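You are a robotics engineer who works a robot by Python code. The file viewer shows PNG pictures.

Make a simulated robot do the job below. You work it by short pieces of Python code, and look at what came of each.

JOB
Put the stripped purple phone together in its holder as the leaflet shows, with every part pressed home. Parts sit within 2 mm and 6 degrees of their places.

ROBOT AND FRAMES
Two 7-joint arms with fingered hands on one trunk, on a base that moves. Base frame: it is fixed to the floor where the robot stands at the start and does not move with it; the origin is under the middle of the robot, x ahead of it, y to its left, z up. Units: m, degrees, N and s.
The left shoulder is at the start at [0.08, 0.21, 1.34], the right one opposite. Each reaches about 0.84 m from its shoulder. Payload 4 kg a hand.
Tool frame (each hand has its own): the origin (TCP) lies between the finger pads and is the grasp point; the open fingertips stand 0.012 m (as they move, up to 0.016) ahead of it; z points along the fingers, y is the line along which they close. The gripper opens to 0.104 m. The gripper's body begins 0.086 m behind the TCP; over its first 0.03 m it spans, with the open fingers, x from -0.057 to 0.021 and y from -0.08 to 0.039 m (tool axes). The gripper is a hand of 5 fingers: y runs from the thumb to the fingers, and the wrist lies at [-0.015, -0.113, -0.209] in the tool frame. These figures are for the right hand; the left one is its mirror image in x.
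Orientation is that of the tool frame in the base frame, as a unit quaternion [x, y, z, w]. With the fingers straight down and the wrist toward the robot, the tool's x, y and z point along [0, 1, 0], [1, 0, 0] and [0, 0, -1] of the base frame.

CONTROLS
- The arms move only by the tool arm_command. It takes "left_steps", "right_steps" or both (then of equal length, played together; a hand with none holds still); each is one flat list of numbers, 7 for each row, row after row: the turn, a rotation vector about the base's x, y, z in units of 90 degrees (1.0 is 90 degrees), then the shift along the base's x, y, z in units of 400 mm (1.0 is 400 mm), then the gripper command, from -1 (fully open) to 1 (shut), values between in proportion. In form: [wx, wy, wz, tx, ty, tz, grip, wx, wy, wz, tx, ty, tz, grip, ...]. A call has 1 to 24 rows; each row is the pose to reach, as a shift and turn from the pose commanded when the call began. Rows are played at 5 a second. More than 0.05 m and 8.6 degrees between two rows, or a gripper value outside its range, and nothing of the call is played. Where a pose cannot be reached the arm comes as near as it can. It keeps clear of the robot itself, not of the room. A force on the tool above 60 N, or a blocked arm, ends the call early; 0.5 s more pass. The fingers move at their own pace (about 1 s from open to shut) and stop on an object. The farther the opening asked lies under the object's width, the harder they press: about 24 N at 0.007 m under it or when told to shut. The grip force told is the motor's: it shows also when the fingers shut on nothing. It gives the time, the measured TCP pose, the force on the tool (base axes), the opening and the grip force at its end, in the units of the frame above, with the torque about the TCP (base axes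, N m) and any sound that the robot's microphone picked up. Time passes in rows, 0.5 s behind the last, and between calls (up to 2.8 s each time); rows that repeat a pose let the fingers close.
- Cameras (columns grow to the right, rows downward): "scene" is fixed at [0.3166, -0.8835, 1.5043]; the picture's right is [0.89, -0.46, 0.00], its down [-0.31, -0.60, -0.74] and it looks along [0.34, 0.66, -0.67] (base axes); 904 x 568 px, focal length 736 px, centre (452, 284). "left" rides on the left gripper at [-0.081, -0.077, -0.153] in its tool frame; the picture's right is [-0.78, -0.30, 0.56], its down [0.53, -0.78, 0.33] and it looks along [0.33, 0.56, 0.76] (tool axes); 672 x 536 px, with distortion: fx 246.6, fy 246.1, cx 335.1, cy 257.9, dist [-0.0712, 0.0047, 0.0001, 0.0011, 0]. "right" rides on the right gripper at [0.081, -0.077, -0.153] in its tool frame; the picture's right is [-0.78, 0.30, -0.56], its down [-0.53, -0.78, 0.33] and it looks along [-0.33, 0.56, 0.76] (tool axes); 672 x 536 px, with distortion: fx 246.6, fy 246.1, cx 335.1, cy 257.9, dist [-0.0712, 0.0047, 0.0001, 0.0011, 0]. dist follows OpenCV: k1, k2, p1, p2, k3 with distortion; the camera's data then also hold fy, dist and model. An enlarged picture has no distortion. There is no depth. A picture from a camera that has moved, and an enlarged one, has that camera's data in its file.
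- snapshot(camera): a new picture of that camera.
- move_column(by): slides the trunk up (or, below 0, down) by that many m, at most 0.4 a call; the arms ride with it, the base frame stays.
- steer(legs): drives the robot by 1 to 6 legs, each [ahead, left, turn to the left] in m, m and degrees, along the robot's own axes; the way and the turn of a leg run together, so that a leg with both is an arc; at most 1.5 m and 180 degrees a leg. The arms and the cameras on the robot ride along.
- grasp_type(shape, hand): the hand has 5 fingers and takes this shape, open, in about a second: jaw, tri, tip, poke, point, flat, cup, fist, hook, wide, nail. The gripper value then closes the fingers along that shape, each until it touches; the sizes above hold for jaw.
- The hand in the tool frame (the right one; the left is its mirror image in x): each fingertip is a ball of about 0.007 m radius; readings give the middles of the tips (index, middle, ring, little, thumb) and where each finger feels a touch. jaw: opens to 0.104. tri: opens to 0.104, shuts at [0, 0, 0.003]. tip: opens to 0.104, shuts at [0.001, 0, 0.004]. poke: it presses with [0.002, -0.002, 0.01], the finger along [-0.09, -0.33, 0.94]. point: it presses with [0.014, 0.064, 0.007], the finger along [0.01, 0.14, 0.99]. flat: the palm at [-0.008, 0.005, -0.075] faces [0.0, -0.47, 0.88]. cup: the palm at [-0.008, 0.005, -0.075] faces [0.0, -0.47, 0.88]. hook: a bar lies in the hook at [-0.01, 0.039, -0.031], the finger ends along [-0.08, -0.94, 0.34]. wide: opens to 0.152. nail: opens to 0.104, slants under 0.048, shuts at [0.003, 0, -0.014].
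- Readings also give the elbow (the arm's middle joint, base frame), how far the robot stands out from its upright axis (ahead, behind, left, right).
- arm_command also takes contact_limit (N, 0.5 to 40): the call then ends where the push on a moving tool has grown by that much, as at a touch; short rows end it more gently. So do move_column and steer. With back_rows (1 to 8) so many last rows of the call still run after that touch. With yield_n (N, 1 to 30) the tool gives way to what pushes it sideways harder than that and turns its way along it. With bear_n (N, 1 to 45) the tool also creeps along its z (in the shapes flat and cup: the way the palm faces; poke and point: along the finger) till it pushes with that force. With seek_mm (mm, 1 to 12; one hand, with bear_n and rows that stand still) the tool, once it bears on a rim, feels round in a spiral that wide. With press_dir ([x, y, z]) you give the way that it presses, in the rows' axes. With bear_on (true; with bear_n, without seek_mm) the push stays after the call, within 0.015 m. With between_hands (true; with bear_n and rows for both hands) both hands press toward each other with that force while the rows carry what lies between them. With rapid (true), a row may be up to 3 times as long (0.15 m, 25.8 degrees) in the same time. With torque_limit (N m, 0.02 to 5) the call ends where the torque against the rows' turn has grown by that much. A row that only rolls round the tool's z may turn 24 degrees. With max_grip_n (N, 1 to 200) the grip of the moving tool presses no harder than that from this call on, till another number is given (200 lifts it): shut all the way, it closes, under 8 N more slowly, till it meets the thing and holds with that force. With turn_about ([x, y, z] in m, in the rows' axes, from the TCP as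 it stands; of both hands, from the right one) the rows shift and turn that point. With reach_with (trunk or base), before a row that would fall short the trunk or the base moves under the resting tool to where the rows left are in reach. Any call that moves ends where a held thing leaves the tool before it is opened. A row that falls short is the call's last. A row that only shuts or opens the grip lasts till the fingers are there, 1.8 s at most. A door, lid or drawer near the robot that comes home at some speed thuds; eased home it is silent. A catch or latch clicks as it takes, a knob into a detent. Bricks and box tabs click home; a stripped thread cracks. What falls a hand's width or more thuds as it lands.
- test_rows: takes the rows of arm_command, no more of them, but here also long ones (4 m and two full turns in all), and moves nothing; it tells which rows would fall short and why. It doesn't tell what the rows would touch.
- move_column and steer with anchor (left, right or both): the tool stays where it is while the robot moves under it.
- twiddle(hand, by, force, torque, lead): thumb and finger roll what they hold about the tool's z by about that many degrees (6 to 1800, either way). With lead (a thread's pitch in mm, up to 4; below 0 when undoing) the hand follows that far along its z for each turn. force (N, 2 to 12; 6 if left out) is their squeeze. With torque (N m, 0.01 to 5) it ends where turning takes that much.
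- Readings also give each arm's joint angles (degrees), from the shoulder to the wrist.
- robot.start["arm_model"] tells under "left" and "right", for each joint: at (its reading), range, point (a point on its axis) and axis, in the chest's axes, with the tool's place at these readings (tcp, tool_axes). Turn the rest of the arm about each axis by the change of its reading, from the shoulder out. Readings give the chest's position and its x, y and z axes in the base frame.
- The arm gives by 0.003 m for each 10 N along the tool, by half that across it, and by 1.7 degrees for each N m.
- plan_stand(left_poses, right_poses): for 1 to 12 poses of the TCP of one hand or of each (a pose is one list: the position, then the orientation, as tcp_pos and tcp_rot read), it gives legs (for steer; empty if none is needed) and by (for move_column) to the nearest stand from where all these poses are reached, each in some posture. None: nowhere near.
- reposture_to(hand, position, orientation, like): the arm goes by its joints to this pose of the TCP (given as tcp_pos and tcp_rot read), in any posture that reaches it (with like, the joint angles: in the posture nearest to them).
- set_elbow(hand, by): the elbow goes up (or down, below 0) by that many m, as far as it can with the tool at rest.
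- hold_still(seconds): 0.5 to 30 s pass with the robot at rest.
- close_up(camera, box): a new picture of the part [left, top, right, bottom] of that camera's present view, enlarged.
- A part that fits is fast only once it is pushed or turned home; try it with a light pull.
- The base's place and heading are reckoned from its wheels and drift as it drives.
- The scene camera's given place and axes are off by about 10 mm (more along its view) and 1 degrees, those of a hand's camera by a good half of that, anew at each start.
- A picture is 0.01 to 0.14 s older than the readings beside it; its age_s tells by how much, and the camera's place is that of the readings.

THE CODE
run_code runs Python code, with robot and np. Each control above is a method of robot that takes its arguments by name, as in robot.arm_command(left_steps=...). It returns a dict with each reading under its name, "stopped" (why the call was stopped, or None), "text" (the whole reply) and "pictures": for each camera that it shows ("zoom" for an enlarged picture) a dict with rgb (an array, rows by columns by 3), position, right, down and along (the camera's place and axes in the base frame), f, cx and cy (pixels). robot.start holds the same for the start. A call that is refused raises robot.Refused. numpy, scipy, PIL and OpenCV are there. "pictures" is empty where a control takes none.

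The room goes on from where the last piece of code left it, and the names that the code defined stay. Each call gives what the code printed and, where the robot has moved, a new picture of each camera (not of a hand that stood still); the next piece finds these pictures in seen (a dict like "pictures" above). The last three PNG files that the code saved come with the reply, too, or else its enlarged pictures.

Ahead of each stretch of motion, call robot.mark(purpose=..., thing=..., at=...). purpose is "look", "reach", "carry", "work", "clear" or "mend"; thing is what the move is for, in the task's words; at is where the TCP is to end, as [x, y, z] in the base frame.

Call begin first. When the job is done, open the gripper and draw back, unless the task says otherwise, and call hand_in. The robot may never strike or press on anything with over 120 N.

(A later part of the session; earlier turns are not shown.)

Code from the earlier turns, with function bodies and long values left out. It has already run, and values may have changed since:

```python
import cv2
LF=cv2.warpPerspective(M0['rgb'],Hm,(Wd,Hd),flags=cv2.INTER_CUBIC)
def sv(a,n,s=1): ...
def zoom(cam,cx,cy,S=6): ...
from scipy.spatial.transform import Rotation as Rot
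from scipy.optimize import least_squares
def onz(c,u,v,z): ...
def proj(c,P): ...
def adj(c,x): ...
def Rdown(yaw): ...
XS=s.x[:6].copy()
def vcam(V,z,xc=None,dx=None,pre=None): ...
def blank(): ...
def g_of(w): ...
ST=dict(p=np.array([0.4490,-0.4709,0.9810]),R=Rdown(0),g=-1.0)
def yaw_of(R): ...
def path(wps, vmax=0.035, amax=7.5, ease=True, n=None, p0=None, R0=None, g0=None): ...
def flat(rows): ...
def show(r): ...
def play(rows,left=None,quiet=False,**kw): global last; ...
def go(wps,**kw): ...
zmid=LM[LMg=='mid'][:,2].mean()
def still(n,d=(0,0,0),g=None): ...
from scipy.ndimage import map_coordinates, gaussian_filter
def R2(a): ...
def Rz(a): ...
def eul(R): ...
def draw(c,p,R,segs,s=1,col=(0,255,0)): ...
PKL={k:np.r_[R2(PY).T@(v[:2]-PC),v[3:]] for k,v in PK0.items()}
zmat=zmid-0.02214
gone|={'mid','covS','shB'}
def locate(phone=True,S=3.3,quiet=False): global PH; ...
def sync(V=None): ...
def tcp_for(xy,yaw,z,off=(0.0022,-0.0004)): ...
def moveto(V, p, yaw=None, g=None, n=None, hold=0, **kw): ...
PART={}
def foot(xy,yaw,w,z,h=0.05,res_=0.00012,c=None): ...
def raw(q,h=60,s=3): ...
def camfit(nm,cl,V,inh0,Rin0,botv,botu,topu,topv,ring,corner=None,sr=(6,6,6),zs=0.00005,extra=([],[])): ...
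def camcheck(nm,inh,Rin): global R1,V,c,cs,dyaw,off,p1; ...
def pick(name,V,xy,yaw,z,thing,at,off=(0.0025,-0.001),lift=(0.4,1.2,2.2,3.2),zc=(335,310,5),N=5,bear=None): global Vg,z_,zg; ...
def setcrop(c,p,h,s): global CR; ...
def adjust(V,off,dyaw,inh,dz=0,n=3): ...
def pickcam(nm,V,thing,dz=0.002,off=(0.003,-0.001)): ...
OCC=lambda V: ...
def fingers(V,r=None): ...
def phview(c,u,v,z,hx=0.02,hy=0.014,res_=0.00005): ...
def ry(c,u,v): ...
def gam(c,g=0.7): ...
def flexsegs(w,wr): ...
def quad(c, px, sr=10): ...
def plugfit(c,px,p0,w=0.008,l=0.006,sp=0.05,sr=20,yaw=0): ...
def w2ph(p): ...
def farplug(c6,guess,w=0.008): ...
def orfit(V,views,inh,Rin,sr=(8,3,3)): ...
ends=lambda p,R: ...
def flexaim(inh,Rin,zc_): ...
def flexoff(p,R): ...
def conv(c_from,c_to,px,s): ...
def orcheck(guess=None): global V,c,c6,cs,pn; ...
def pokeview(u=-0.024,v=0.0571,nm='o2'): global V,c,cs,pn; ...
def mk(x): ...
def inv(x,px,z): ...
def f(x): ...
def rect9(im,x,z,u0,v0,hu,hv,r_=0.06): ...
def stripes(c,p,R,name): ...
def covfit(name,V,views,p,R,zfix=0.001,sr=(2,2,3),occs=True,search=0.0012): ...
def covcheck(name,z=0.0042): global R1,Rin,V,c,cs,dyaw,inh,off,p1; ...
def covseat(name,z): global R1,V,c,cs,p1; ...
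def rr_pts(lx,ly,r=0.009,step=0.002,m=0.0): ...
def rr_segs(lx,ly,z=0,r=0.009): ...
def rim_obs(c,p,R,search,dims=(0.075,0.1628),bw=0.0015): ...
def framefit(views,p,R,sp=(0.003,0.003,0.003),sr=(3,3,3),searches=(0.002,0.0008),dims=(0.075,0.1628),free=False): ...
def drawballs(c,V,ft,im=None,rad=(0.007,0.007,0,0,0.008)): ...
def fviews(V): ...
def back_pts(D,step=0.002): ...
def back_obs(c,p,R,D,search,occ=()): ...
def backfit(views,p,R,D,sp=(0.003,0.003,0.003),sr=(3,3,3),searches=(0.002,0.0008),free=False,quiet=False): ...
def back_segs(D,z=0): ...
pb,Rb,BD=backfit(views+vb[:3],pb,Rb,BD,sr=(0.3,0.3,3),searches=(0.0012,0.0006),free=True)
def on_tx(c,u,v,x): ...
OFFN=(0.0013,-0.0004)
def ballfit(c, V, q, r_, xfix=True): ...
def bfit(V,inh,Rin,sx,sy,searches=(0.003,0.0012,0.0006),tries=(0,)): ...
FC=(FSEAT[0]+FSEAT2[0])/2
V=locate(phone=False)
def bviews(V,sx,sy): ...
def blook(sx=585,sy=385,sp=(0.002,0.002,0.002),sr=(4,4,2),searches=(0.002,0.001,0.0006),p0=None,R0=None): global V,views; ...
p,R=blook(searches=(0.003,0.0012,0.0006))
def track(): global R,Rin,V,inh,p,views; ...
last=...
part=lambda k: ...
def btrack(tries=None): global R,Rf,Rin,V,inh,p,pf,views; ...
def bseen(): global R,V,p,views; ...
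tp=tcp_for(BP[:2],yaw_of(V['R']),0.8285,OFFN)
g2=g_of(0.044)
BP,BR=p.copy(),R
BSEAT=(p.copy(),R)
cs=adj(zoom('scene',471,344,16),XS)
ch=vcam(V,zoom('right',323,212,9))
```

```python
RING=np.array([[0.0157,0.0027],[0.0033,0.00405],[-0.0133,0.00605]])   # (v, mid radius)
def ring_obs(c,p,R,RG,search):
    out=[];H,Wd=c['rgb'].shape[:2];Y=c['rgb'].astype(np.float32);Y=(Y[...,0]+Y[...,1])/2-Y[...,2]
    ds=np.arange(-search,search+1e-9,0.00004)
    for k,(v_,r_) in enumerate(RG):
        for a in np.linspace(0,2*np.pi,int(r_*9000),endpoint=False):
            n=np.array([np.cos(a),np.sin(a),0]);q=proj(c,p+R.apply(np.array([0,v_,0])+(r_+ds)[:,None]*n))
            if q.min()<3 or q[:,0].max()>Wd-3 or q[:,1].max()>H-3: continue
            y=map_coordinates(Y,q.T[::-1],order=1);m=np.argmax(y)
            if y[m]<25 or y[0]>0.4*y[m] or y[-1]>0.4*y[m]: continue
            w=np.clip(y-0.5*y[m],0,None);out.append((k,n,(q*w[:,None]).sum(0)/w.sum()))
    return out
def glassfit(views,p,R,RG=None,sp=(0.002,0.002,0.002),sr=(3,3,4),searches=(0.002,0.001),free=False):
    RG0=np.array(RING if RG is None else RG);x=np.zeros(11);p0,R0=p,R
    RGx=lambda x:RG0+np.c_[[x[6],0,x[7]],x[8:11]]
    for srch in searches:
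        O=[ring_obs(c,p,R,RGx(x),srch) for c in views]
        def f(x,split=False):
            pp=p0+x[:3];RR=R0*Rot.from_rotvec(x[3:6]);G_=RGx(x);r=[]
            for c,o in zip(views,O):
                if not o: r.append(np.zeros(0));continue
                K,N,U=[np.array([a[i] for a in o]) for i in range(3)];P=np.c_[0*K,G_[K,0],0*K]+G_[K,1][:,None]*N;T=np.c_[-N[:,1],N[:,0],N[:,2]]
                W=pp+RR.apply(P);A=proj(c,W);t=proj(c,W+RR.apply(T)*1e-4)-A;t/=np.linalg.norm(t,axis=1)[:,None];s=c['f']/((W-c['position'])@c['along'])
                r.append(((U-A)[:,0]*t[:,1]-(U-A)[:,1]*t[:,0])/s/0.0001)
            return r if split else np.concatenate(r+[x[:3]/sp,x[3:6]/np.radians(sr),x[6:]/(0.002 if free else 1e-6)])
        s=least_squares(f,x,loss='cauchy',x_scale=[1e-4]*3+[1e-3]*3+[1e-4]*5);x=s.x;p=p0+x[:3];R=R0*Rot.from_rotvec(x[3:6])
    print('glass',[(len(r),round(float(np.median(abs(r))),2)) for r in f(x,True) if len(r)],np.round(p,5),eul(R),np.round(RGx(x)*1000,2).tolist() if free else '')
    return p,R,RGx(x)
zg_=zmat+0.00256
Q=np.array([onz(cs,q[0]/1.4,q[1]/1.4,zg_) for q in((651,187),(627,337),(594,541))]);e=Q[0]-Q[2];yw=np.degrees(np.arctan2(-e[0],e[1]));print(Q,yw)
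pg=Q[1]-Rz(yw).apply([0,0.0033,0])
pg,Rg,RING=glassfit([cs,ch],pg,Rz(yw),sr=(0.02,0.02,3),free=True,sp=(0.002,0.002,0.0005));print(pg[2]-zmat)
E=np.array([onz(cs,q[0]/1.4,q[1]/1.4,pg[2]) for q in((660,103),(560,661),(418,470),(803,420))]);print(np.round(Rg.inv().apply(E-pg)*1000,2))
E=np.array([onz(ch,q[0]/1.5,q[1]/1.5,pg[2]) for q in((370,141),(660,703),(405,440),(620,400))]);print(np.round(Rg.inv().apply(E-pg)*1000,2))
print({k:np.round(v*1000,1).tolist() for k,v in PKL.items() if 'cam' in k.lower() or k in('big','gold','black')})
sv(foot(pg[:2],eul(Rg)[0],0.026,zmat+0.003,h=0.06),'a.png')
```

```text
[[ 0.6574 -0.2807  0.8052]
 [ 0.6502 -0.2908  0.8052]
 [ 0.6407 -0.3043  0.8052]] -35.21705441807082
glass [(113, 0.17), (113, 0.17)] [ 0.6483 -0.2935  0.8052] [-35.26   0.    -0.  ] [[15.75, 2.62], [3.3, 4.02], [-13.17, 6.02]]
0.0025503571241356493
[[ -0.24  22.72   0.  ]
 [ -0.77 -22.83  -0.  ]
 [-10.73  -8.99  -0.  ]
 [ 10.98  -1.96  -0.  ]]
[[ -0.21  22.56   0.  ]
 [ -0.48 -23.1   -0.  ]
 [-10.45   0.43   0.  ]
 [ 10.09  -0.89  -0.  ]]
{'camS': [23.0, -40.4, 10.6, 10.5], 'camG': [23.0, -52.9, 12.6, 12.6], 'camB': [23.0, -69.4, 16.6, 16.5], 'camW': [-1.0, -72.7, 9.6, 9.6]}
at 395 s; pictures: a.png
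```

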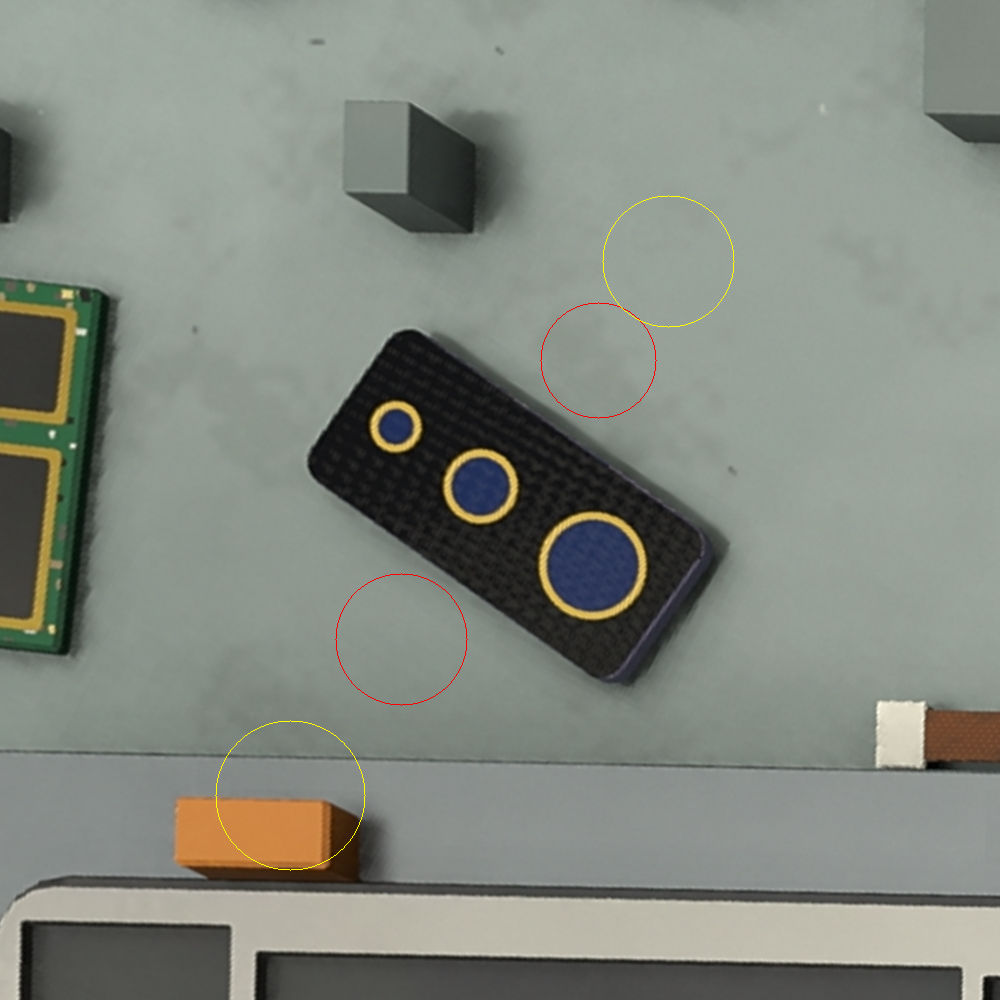

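```python
print('holder far edge',[np.round(onz(ch,q[0]/1.5,q[1]/1.5,zmid-0.004),4) for q in((2,369),(300,592),(588,805))])
cq=vcam(V,zoom('right',325,378,9));im=cv2.resize(gam(cq,0.6)['rgb'],None,fx=1.5,fy=1.5,interpolation=cv2.INTER_CUBIC)
ft=np.array(last['right_fingertips']);J=ft[4]+[0,-0.0217,-0.0075]
def cyl(J,r_,hl):
    t=np.linspace(0,2*np.pi,25);S=[]
    for x_ in(-hl,hl):
        P=J+np.c_[0*t+x_,r_*np.cos(t),r_*np.sin(t)];S+=[(P[i],P[i+1],0) for i in range(24)]
    return S
sv(draw(cq,V['p'],V['R'],cyl(J,0.0085,0.008),im),'a.png')
c2=adj(zoom('scene',384,376,24),XS);sv(draw(gam(c2,0.6),V['p'],V['R'],cyl(J,0.0085,0.008),1.2),'b.png')
```

```text
holder far edge [array([ 0.6111, -0.2603,  0.8208]), array([ 0.6106, -0.2819,  0.8208]), array([ 0.6103, -0.3042,  0.8208])]
at 395 s; pictures: a.png, b.png
```

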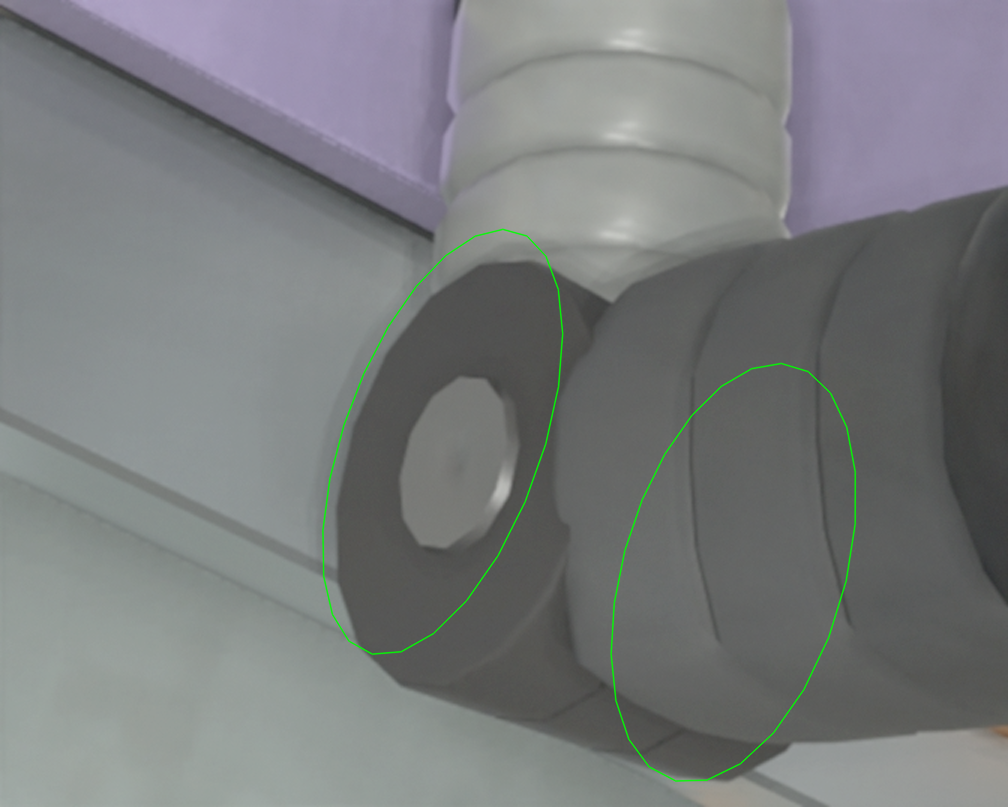

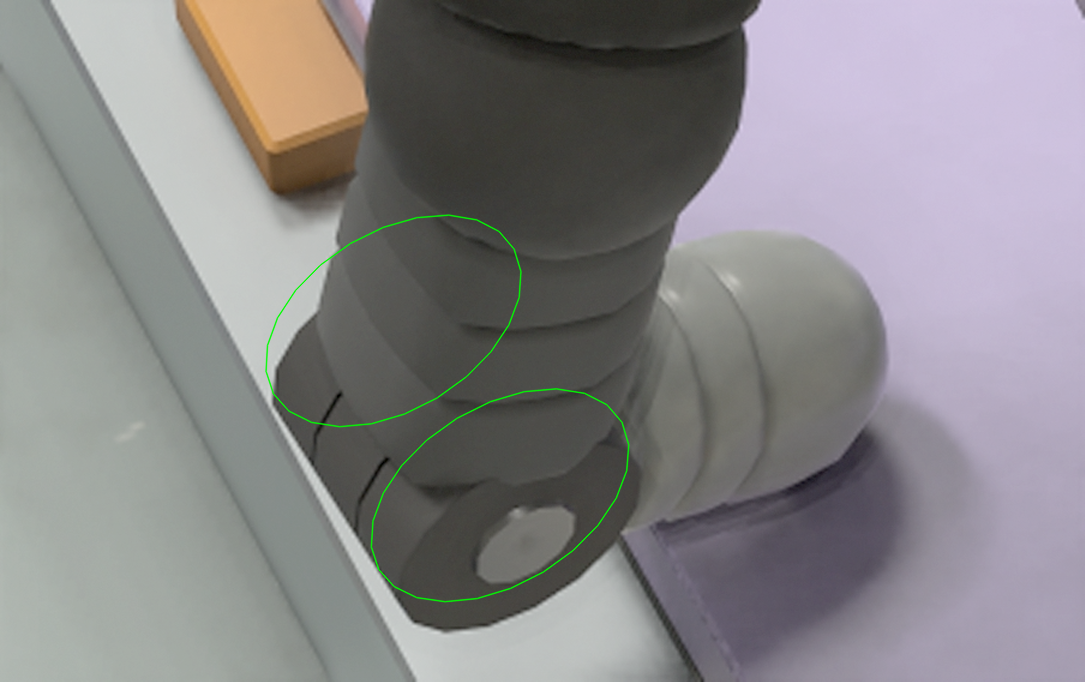

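```python
ca=vcam(V,zoom('right',372,280,7));cb=adj(zoom('scene',437,362,16),XS)
sv(gam(ca,0.6)['rgb'],'a.png',1.4);sv(gam(cb,0.6)['rgb'],'b.png',1.2)
print(last['right_fingertips'],last['right_joint angles'])
yg=eul(Rg)[0]
for yw,yf in((yg+90,89),(yg-90,-91)):
    p1=tcp_for(pg[:2],yw,0.7956);p2=tcp_for([0.578,-0.3865],yf,0.825)
    D=[]
    for P_,Y_ in((p1+[0,0,0.03],yw),(p1,yw),(p2+[0,0,0.01],yf),(p2,yf)):
        D.append([*(Rdown(Y_)*V['R'].inv()).as_rotvec(),*(P_-V['p']),0.1])
    print(yw,robot.test_rows(right_steps=flat(np.array(D)))['text'])
```

```text
[[0.0011, 0.0283, -0.0141], [-0.0088, -0.0042, -0.0473], [-0.0243, -0.0073, -0.056], [-0.0356, -0.0081, -0.0619], [0.0008, -0.03, -0.0151]] [17.7, -7.5, -7.7, 110.3, 5.6, -66.0, -11.7]
54.74 every row is in reach
right fingertips at the last pose, as now bent (base frame): [[0.578, -0.357, 0.83], [0.587, -0.389, 0.864], [0.603, -0.392, 0.872], [0.614, -0.393, 0.879], [0.577, -0.415, 0.832]]
-125.25999999999999 every row is in reach
right fingertips at the last pose, as now bent (base frame): [[0.575, -0.414, 0.83], [0.565, -0.382, 0.864], [0.549, -0.379, 0.872], [0.538, -0.378, 0.879], [0.575, -0.356, 0.832]]
at 395 s; pictures: scene, a.png, b.png
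```

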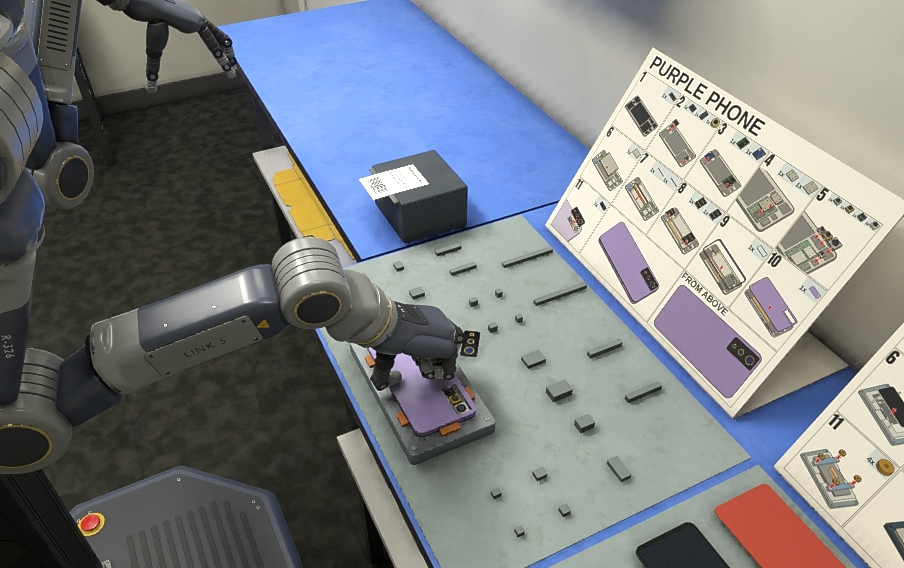

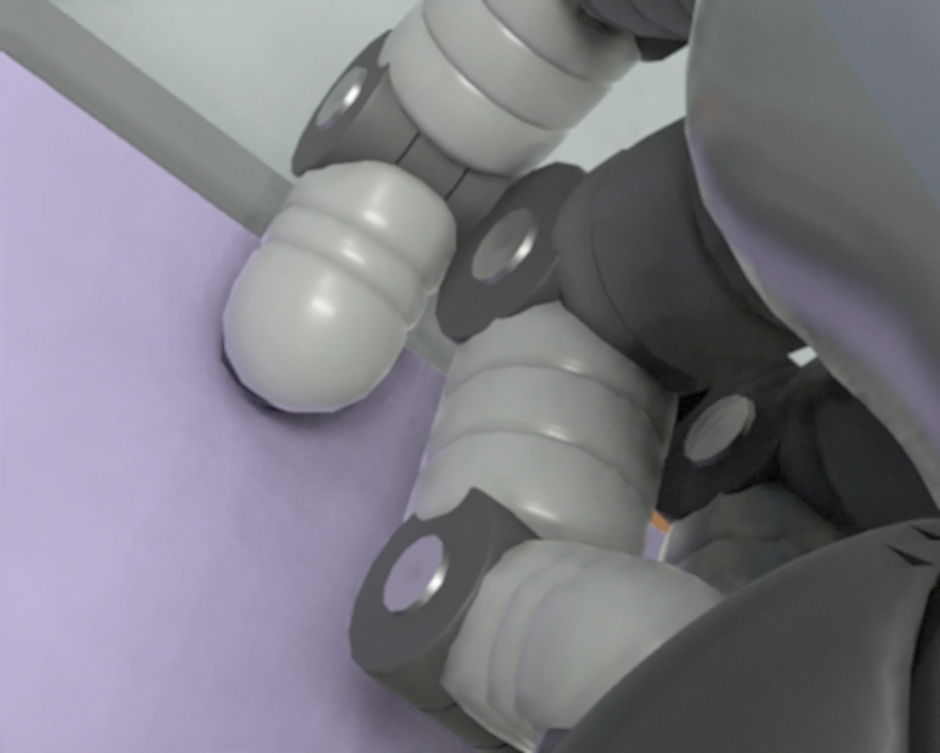

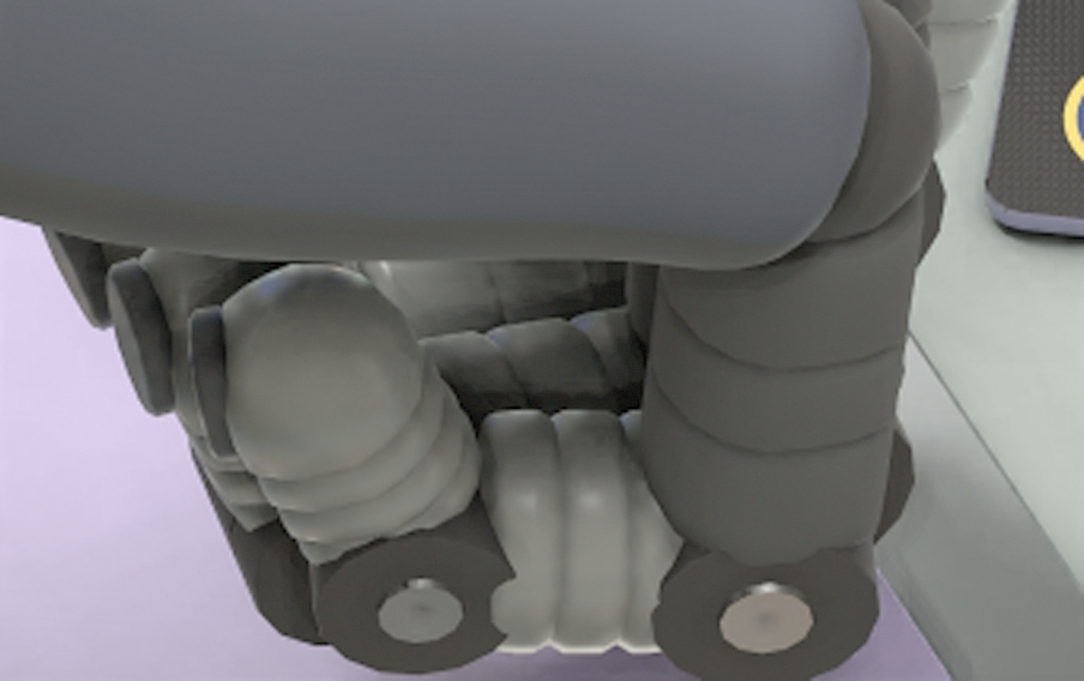

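```python
for nm,q,xs in(('idx DIP',(340,97),(0.006,0.008)),('mid PIP',(503,245),(-0.001,-0.003)),('mid DIP',(415,573),(-0.001,-0.003)),('ring PIP',(718,428),(-0.018,-0.02))):
    print(nm,[np.round(on_tx(ca,q[0]/1.4,q[1]/1.4,x)*1000,1) for x in xs])
for nm,q,xs in(('lit DIP',(420,610),(-0.044,-0.046)),('lit PIP',(766,619),(-0.047,-0.050))):
    print(nm,[np.round(on_tx(cb,q[0]/1.2,q[1]/1.2,x)*1000,1) for x in xs])
blank()
```

```text
idx DIP [array([  6. ,  46.7, -16.2]), array([  8. ,  43.6, -19.8])]
mid PIP [array([ -1. ,  29.5, -33.3]), array([ -3. ,  31.9, -30.4])]
mid DIP [array([ -1. ,   2.4, -32.6]), array([ -3. ,   4.2, -29.7])]
ring PIP [array([-18. ,  21.6, -39.9]), array([-20. ,  23.5, -37.6])]
lit DIP [array([-44. ,  -6. , -48.1]), array([-46. ,  -6.9, -50.6])]
lit PIP [array([-47. ,  15.3, -38.8]), array([-50. ,  13.8, -42.6])]
at 395 s; pictures: z.png
```

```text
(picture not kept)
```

```python
PART['glass']=dict(p=pg,yaw=yg,lx=0.0219,ly=0.0459,h=0.00256)
sync(V);ST['p'][2]-=0.00048*16.5;ST['p'][:2]=[0.5569,-0.3303]
yh=yg+90;GG=pg[:2]+R2(yg)@np.array([0.0035,0])
tp=tcp_for(GG,yh,0.809,OFFN);print(tp,yaw_of(ST['R']))
robot.mark(purpose='reach',thing='camera glass',at=[float(tp[0]),float(tp[1]),0.7956])
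g1=g_of(0.0473);R0_=ST['R']
wps=[(np.r_[ST['p'][:2],0.830],None,None),(np.r_[ST['p'][:2]+(tp[:2]-ST['p'][:2])*0.15,0.839],8,None),(np.r_[ST['p'][:2]+(tp[:2]-ST['p'][:2])*0.93,0.834],yh-3,g1),(np.r_[tp[:2],0.822],yh,g1),(tp,None,g1)]
rows=path(wps,vmax=0.016,amax=7);print(len(rows))
r=play(np.r_[[[0,0,0,0,0,0.006,ST['g']]],rows])
V=locate(phone=False)
def gviews(V,P):
    cfull=vcam(V,V['full']) 
    q=V['R'].inv().apply(P-V['p'])-np.array([0.081,-0.077,-0.153]);a=np.array([q@[-0.78,0.30,-0.56],q@[-0.53,-0.78,0.33]])/(q@[-0.33,0.56,0.76]);a=a*(1-0.0712*(a@a))
    cs_=adj(robot.snapshot(camera='scene')['pictures']['scene'],XS);s_=proj(cs_,P[None])[0]
    return [vcam(V,zoom('right',335+246.6*a[0],258+246*a[1],5)),adj(zoom('scene',s_[0],s_[1],10),XS)]
def glass_segs(): return rr_segs(0.0219,0.0459,0,0.0032)
gv=gviews(V,pg)
p,R,_=glassfit(gv,pg,Rg,sr=(0.3,0.3,2))
ft=np.array(last['right_fingertips'])
print('tips in glass',[np.round(R.inv().apply(V['p']+V['R'].apply(ft[i])-p)*1000,1) for i in(0,4)])
J=ft[4]+[-0.003,-0.0225,-0.0075];print('joint min x',min((V['p']+V['R'].apply(s[0]))[0] for s in cyl(J,0.0083,0.0085)))
for c,n in zip(gv,('a.png','b.png')):
    im=draw(c,p,R,glass_segs(),1.4);im=draw(c,V['p'],V['R'],cyl(J,0.0083,0.0085),im,(255,0,0));sv(drawballs(c,V,ft,im,rad=(0.007,0,0,0,0.008)),n)
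```

```text
[ 0.6524 -0.2959  0.809 ] 0.8584782781282618
13
stop: None | t 398.1 pos [0.6524, -0.2964, 0.8087] cmd [ 0.6524 -0.2959  0.809 ] yaw 54.7 F [1.4, -0.2, -0.7] w 0.0462 gf 0.1 tips [0.0009, 0.0292, -0.0139] [0.0015, -0.03, -0.0155]
   > right joints allow a turn about the tool's z of: [220.0, -120.0]
fit [(62, 0.23)] tool [ 0.6521 -0.2962  0.8087] yaw 54.84 z [-0.003 -0.003] | phone [-0.08  0.13 -0.03]
glass [(113, 0.09)] [ 0.648  -0.2935  0.8056] [-35.27  -0.08  -0.19] 
tips in glass [array([ 4. , 29.3, 16.9]), array([  3.5, -29.9,  18.7])]
joint min x 0.6114095615612949
at 398 s; pictures: scene, right, a.png, b.png
```

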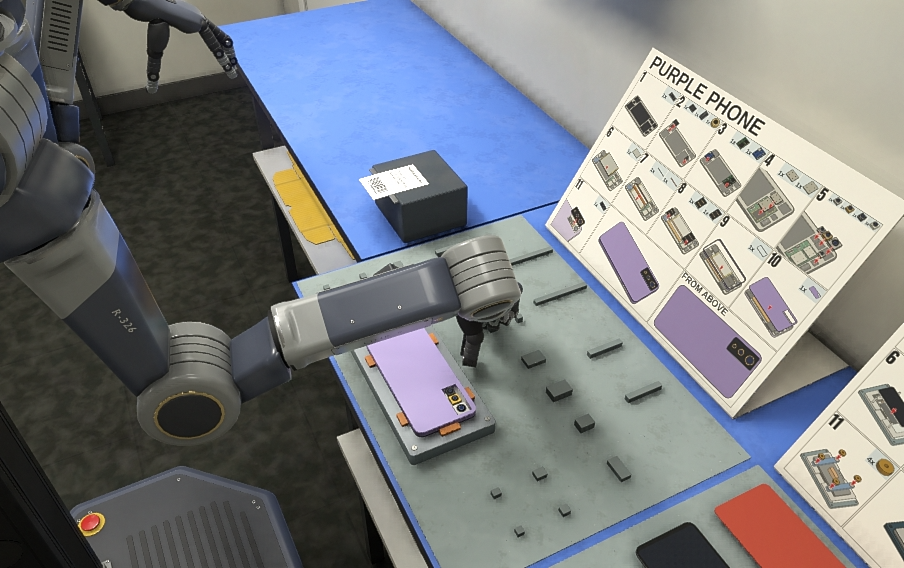

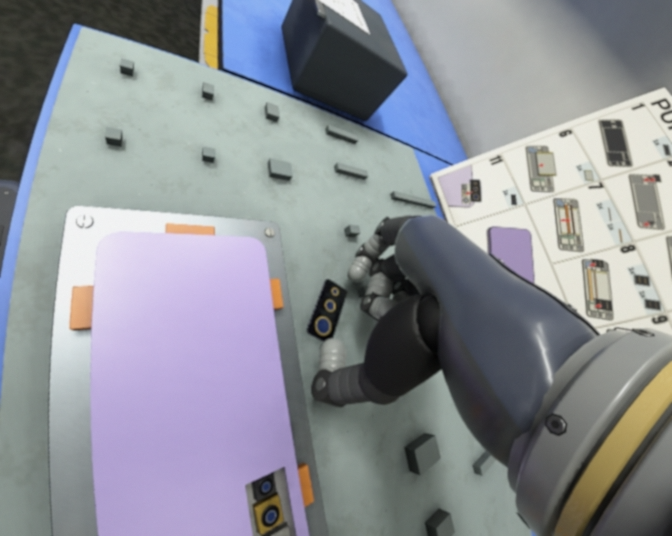

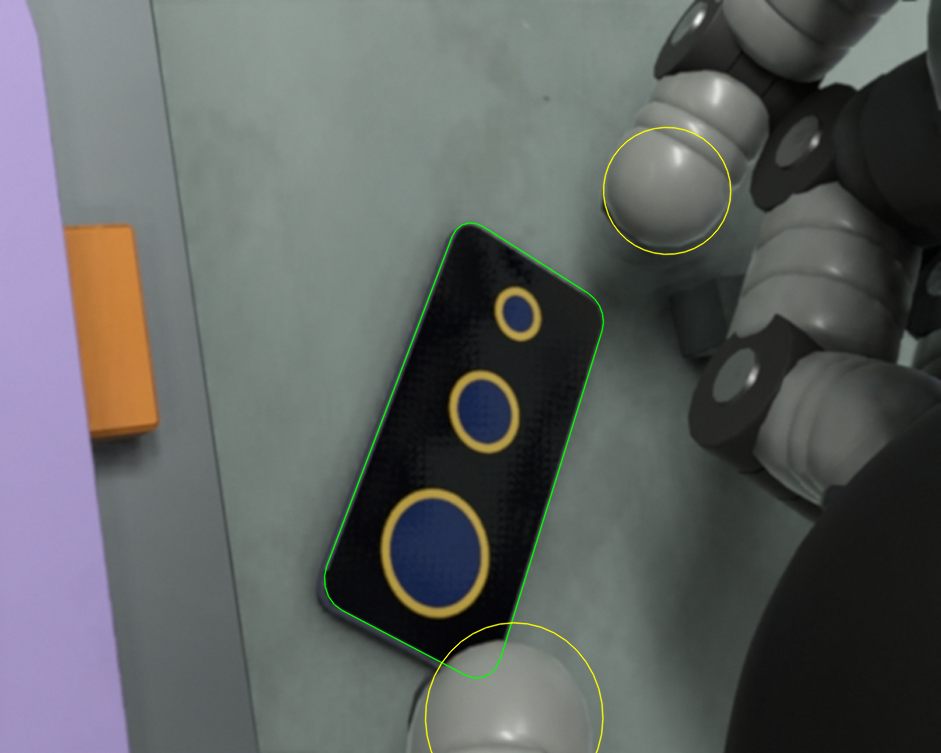

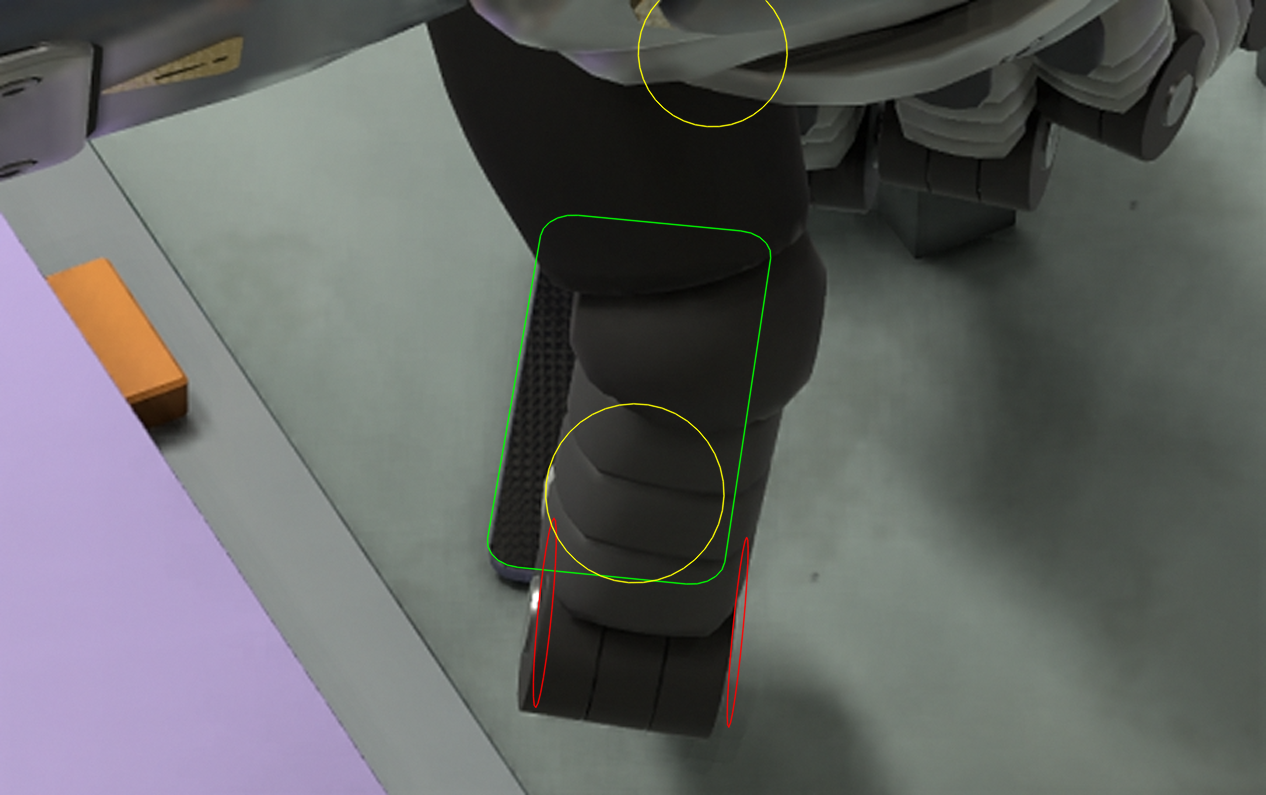

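```python
vb2=[vcam(V,zoom('right',180,290,3)),vcam(V,zoom('right',190,440,2.8)),adj(zoom('scene',420,383,5),XS)]
pB,RB,_=backfit(vb2,*BSEAT,BD,searches=(0.001,0.0006),sr=(0.3,0.3,1));print(np.round((pB-FC)*1000,2))
BSEAT2=(pB,RB)
r=moveto(V,[V['p'][0]+0.0012,V['p'][1]+0.0001,0.7962],n=4,vmax=0.004,contact_limit=3)
V=locate(phone=False)
gv=gviews(V,pg)
p,R,_=glassfit(gv,pg,Rg,sr=(0.3,0.3,2),sp=(0.002,0.002,0.00002))
ft=np.array(last['right_fingertips'])
print('tips in glass',[np.round(R.inv().apply(V['p']+V['R'].apply(ft[i])-p)*1000,1) for i in(0,4)],'in tool',V['R'].inv().apply(p-V['p']))
J=ft[4]+[-0.002,-0.0225,-0.0075]
for c,n in zip(gv,('a.png','b.png')):
    im=draw(c,p,R,glass_segs(),1.4);im=draw(c,V['p'],V['R'],cyl(J,0.0083,0.0085),im,(255,0,0));sv(drawballs(c,V,ft,im,rad=(0.007,0,0,0,0.008)),n)
blank()
```

```text
back [(90, 0.44), (117, 0.76), (217, 0.71)] D [ 77.07 164.93  13.78  32.7  -77.87 -34.96] [ 0.5567 -0.3292  0.8301] [-1.1   0.38 -0.25]
[0.3  0.3  0.65]
stop: None | t 399.4 pos [0.6525, -0.2959, 0.7953] cmd [ 0.6533 -0.2961  0.7962] yaw 54.7 F [0.0, 0.2, 0.7] w 0.0462 gf 0.1 tips [0.0009, 0.0292, -0.0139] [0.0015, -0.03, -0.0155]
   > right_touch: [[0.0047, 0.0269, -0.0057], -, -, -, -]
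   > right joints allow a turn about the tool's z of: [220.0, -120.0]
fit [(62, 0.25)] tool [ 0.6538 -0.2959  0.7961] yaw 54.81 z [-0.0022 -0.0029] | phone [-0.08  0.13 -0.03]
glass [(113, 0.17), (17, 0.23)] [ 0.6483 -0.2935  0.8052] [-35.13  -0.26   0.02] 
tips in glass [array([ 5.1, 30.5,  4.6]), array([  4.4, -28.7,   6.6])] in tool [ 0.0059 -0.0012 -0.009 ]
at 399 s; pictures: scene, right, a.png, b.png, z.png
```

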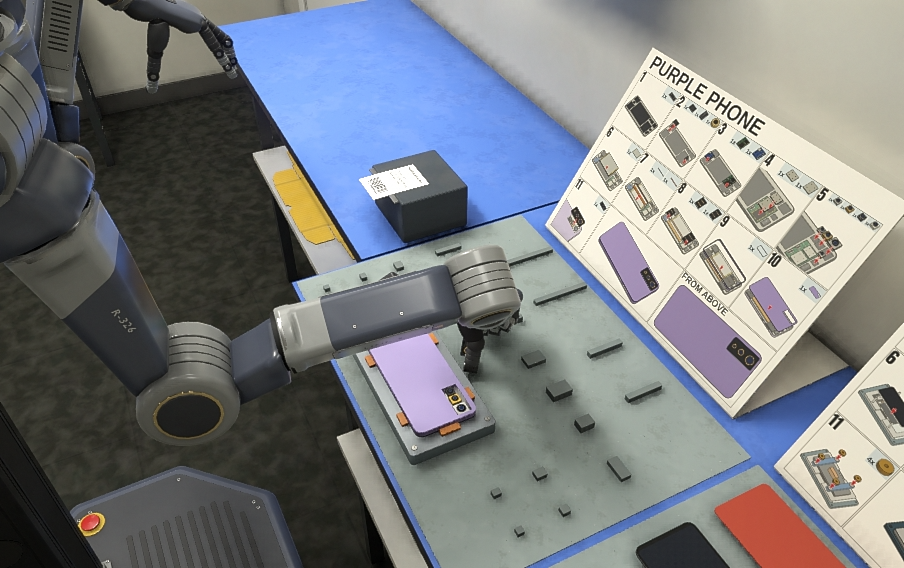

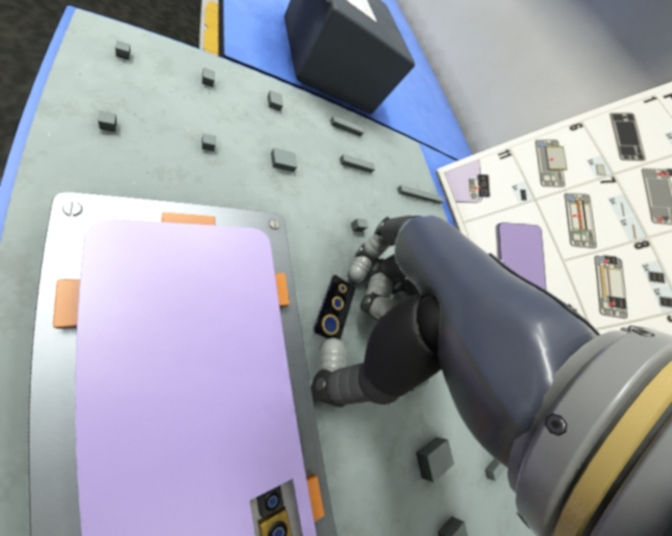

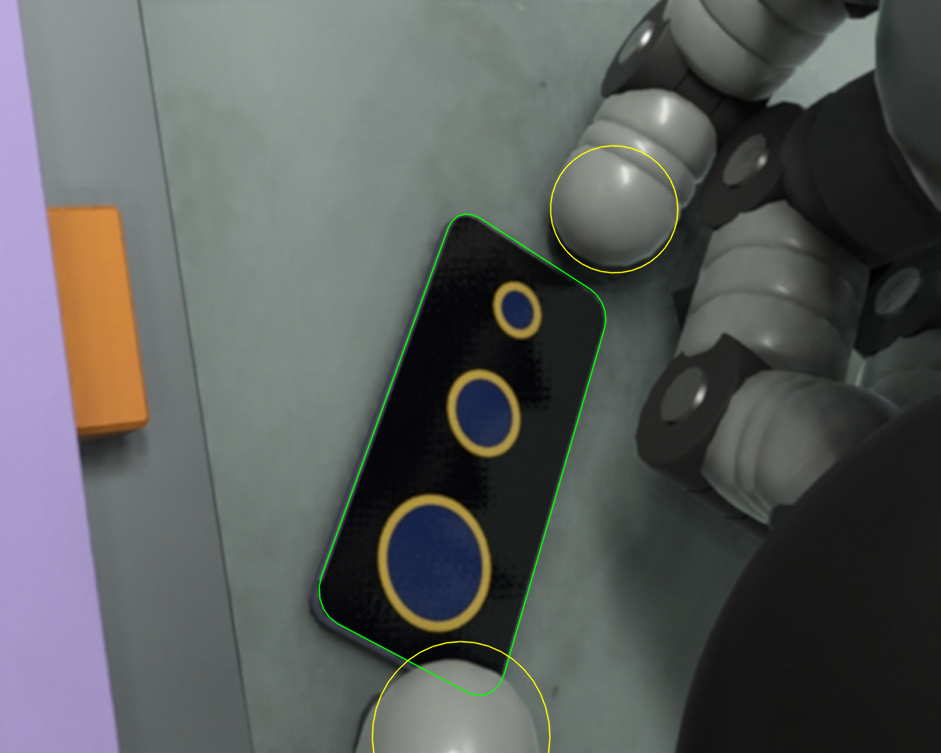

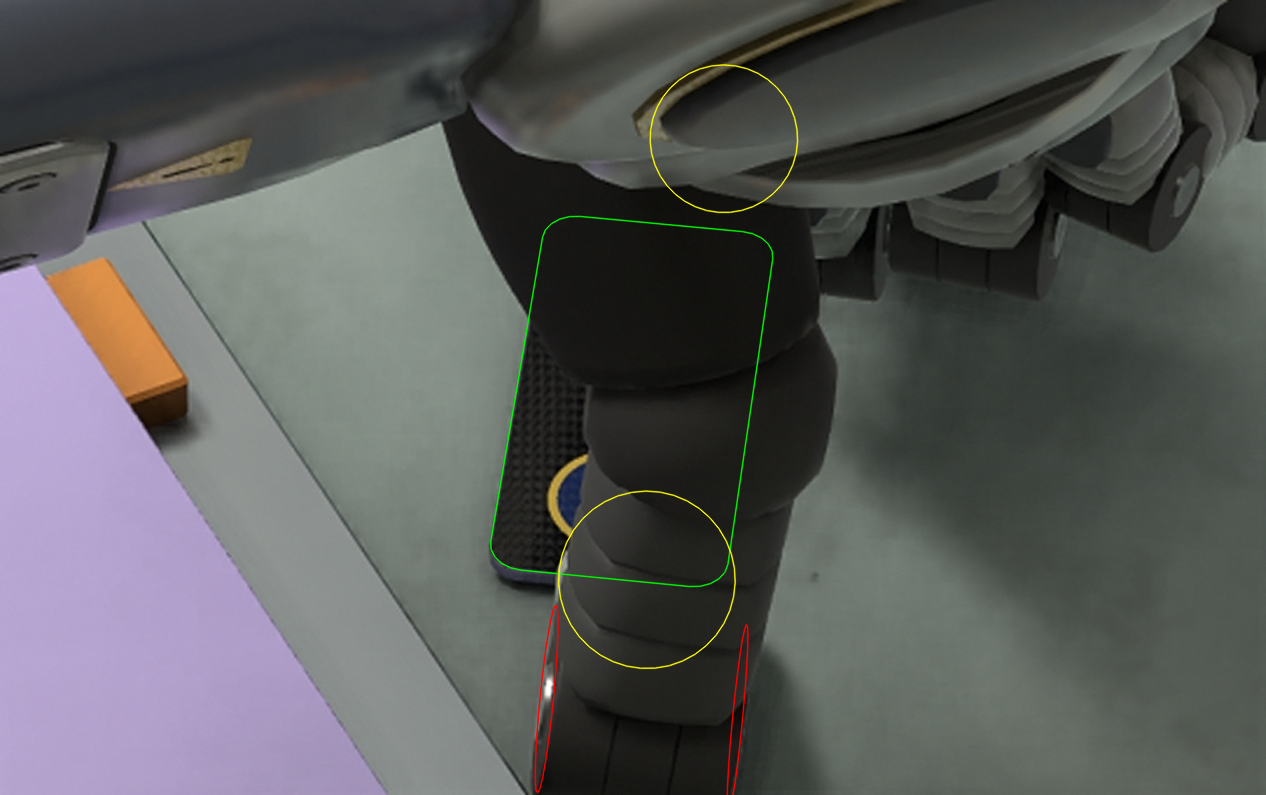

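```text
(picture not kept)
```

```python
sync(V)
r=play([[0,0,0,0,0,-0.0006,ST['g']],[0,0,0,0,0,-0.0008,1],[0,0,0,0,0,-0.0008,1],[0,0,0,0,0,-0.0008,1]],max_grip_n=5,bear_n=3)
gone.add('glass')
V=locate(phone=False)
gv=gviews(V,pg)
p,R,_=glassfit(gv,pg,Rg,sr=(3,3,4),sp=(0.002,0.002,0.0003),searches=(0.0025,0.001))
inh=V['R'].inv().apply(p-V['p']);Rin=V['R'].inv()*R;print('in tool',inh)
sync(V);ST['p'][2]-=0.0012
robot.mark(purpose='carry',thing='camera glass',at=[0.5835,-0.3855,0.824])
r=play([[0,0,0,0,0,z_,1] for z_ in(0.003,0.008,0.014)])
def gtrack(sp=(0.001,0.001,0.0006),sr=(4,4,3)):
    global V,gv,p,R,inh,Rin
    V=locate(phone=False);p0=V['p']+V['R'].apply(inh);gv=gviews(V,p0)
    p,R,_=glassfit(gv,p0,V['R']*Rin,sr=sr,sp=sp)
    inh=V['R'].inv().apply(p-V['p']);Rin=V['R'].inv()*R;print('in tool',np.round(inh*1000,2))
    for c,n in zip(gv,('a.png','b.png')): sv(draw(c,p,R,glass_segs(),1.4),n)
gtrack();blank()
```

```text
stop: None | t 401.1 pos [0.6535, -0.2961, 0.7958] cmd [ 0.6538 -0.2959  0.7958] yaw 54.6 F [0.6, 0.4, 3.2] w 0.0414 gf 5.1 tips [0.0025, 0.028, -0.014] [0.0014, -0.0277, -0.0151]
   > right_mean force: [0.88, 0.51, 2.93]
   > right_touch: [[0.0006, 0.0242, -0.008], -, -, -, [0.0014, -0.023, -0.0086]]
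   > right joints allow a turn about the tool's z of: [220.0, -120.0]
fit [(54, 0.26)] tool [ 0.6539 -0.2959  0.7952] yaw 54.73 z [-0.0009 -0.0021] | phone [-0.08  0.13 -0.03]
glass [(113, 0.11), (14, 0.24)] [ 0.6487 -0.2925  0.8052] [-34.31  -0.42  -0.05] 
in tool [ 0.0061 -0.0003 -0.01  ]
stop: None | t 402.2 pos [0.6534, -0.2957, 0.8085] cmd [ 0.6539 -0.2959  0.808 ] yaw 54.7 F [0.3, -0.2, 0.7] w 0.0411 gf 4.8 tips [0.0017, 0.0273, -0.0139] [0.0014, -0.0277, -0.0151]
   > right_touch: [[-0.0011, 0.0225, -0.0081], -, -, -, [0.0002, -0.0229, -0.0081]]
   > right joints allow a turn about the tool's z of: [220.0, -120.0]
fit [(52, 0.22)] tool [ 0.6531 -0.2962  0.8081] yaw 54.82 z [-0.0022 -0.0039] | phone [-0.08  0.13 -0.03]
glass [(113, 0.14), (14, 0.22)] [ 0.6477 -0.2929  0.8175] [-34.    -2.32  -1.86] 
in tool [ 6.23 -0.48 -9.37]
at 402 s; pictures: scene, right, a.png, b.png, z.png
```

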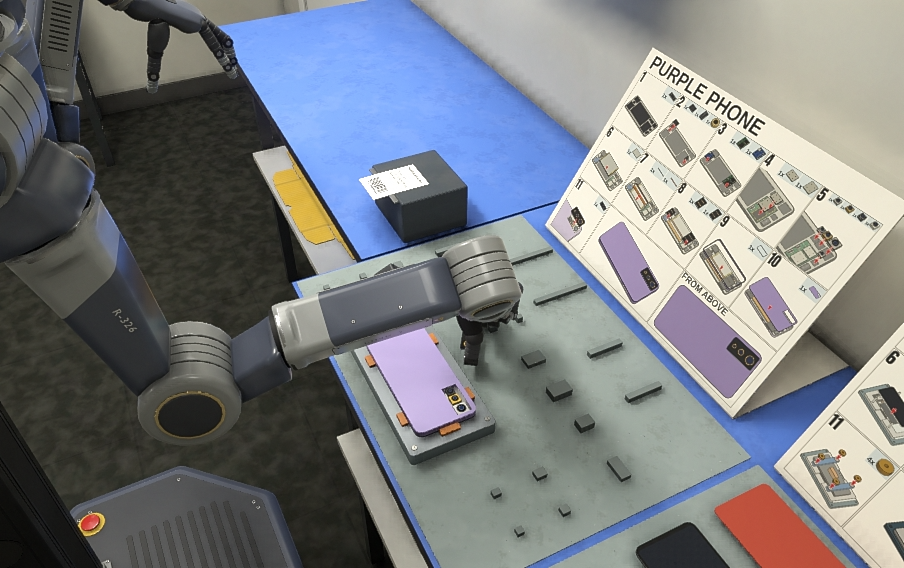

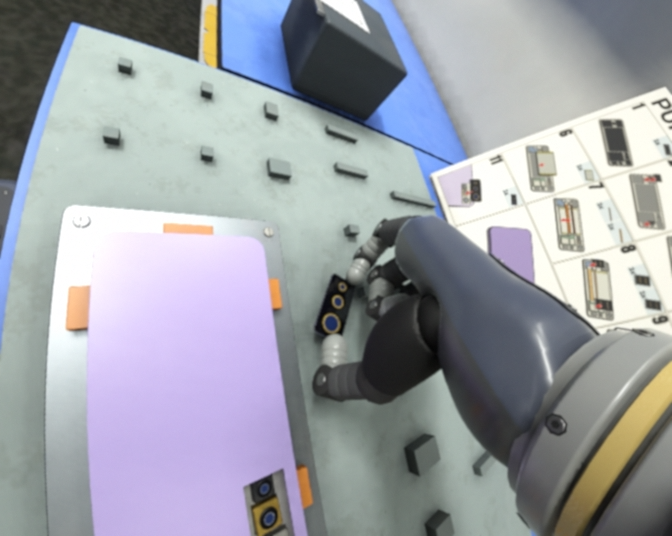

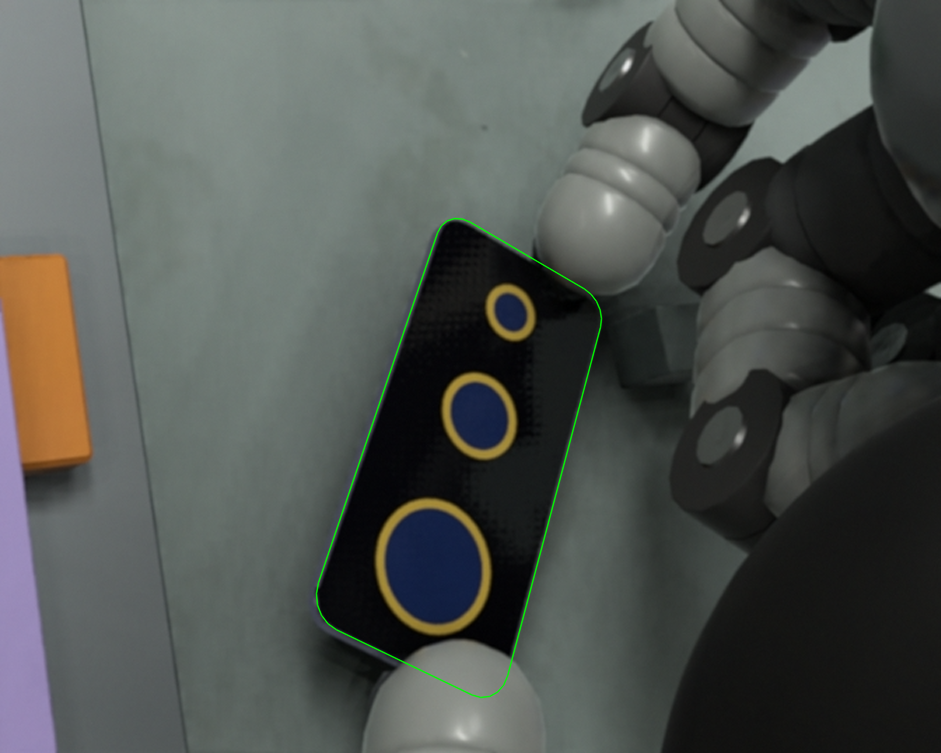

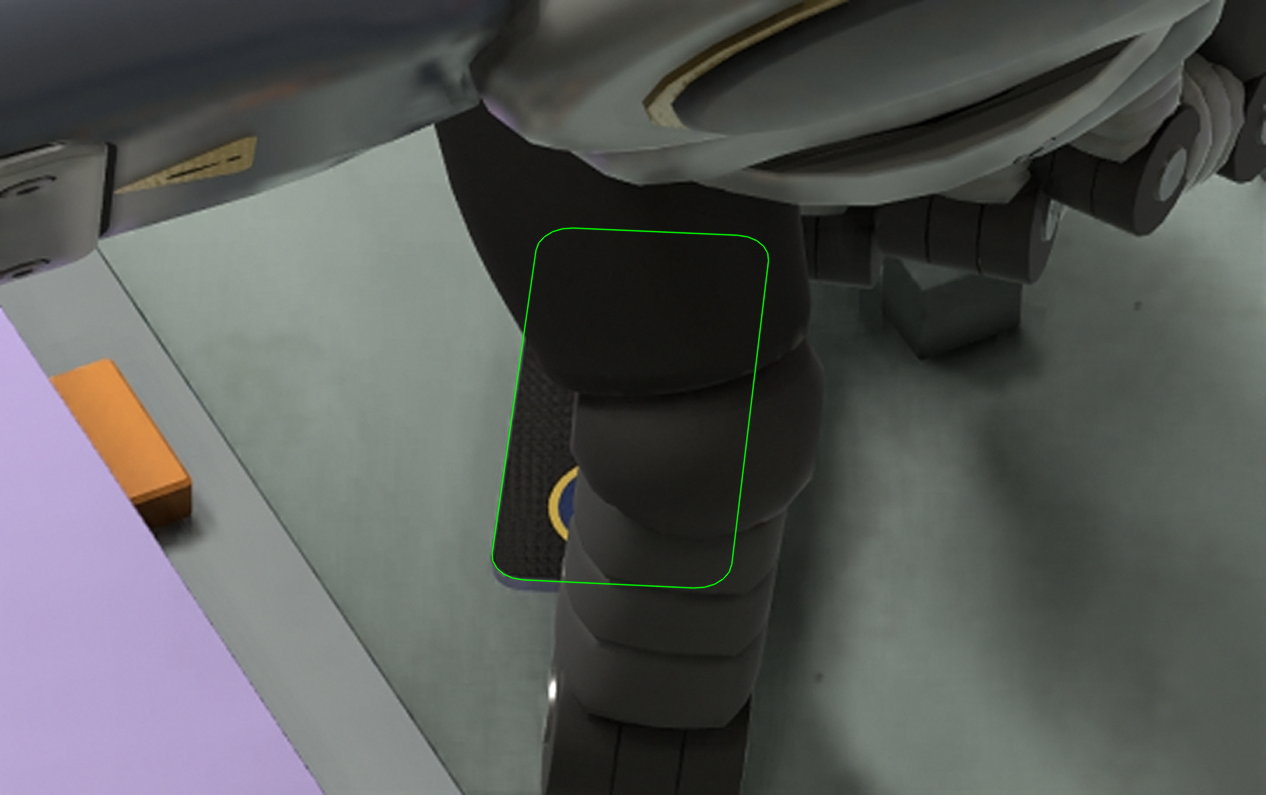

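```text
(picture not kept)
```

```python
def inhand_only(c):
    p_,R_,_=glassfit([c],V['p']+V['R'].apply(inh),V['R']*Rin,sr=(4,4,3),sp=(0.001,0.001,0.0002));return V['R'].inv().apply(p_-V['p']),eul(Rdown(0)*V['R'].inv()*R_)
print(inhand_only(gv[0]))
last=robot.hold_still(seconds=0.7);show(last)
V=locate(phone=False);gv=gviews(V,V['p']+V['R'].apply(inh));print(inhand_only(gv[0]));blank()
```

```text
glass [(113, 0.11)] [ 0.6477 -0.2929  0.8176] [-34.06  -2.35  -1.97] 
(array([ 0.0063, -0.0005, -0.0095]), array([-88.85,   0.  ,  -3.03]))
stop: None | t 402.9 pos [0.6531, -0.2957, 0.8083] cmd [ 0.6539 -0.2959  0.808 ] yaw 54.7 F [0.3, -0.1, 0.0] w 0.0411 gf 5.1 tips [0.0017, 0.0273, -0.0139] [0.0014, -0.0277, -0.0151]
   > right_mean force: [0.0, -0.07, -0.13]
   > right_touch: [[-0.0007, 0.0236, -0.0074], -, -, -, [0.0007, -0.0229, -0.0079]]
fit [(52, 0.25)] tool [ 0.6526 -0.2962  0.8081] yaw 54.79 z [-0.0029 -0.0032] | phone [-0.08  0.13 -0.03]
glass [(113, 0.12)] [ 0.6473 -0.293   0.8175] [-34.13  -2.37  -2.  ] 
(array([ 0.0063, -0.0005, -0.0095]), array([-88.88,   0.02,  -3.13]))
at 403 s; pictures: scene, z.png
```

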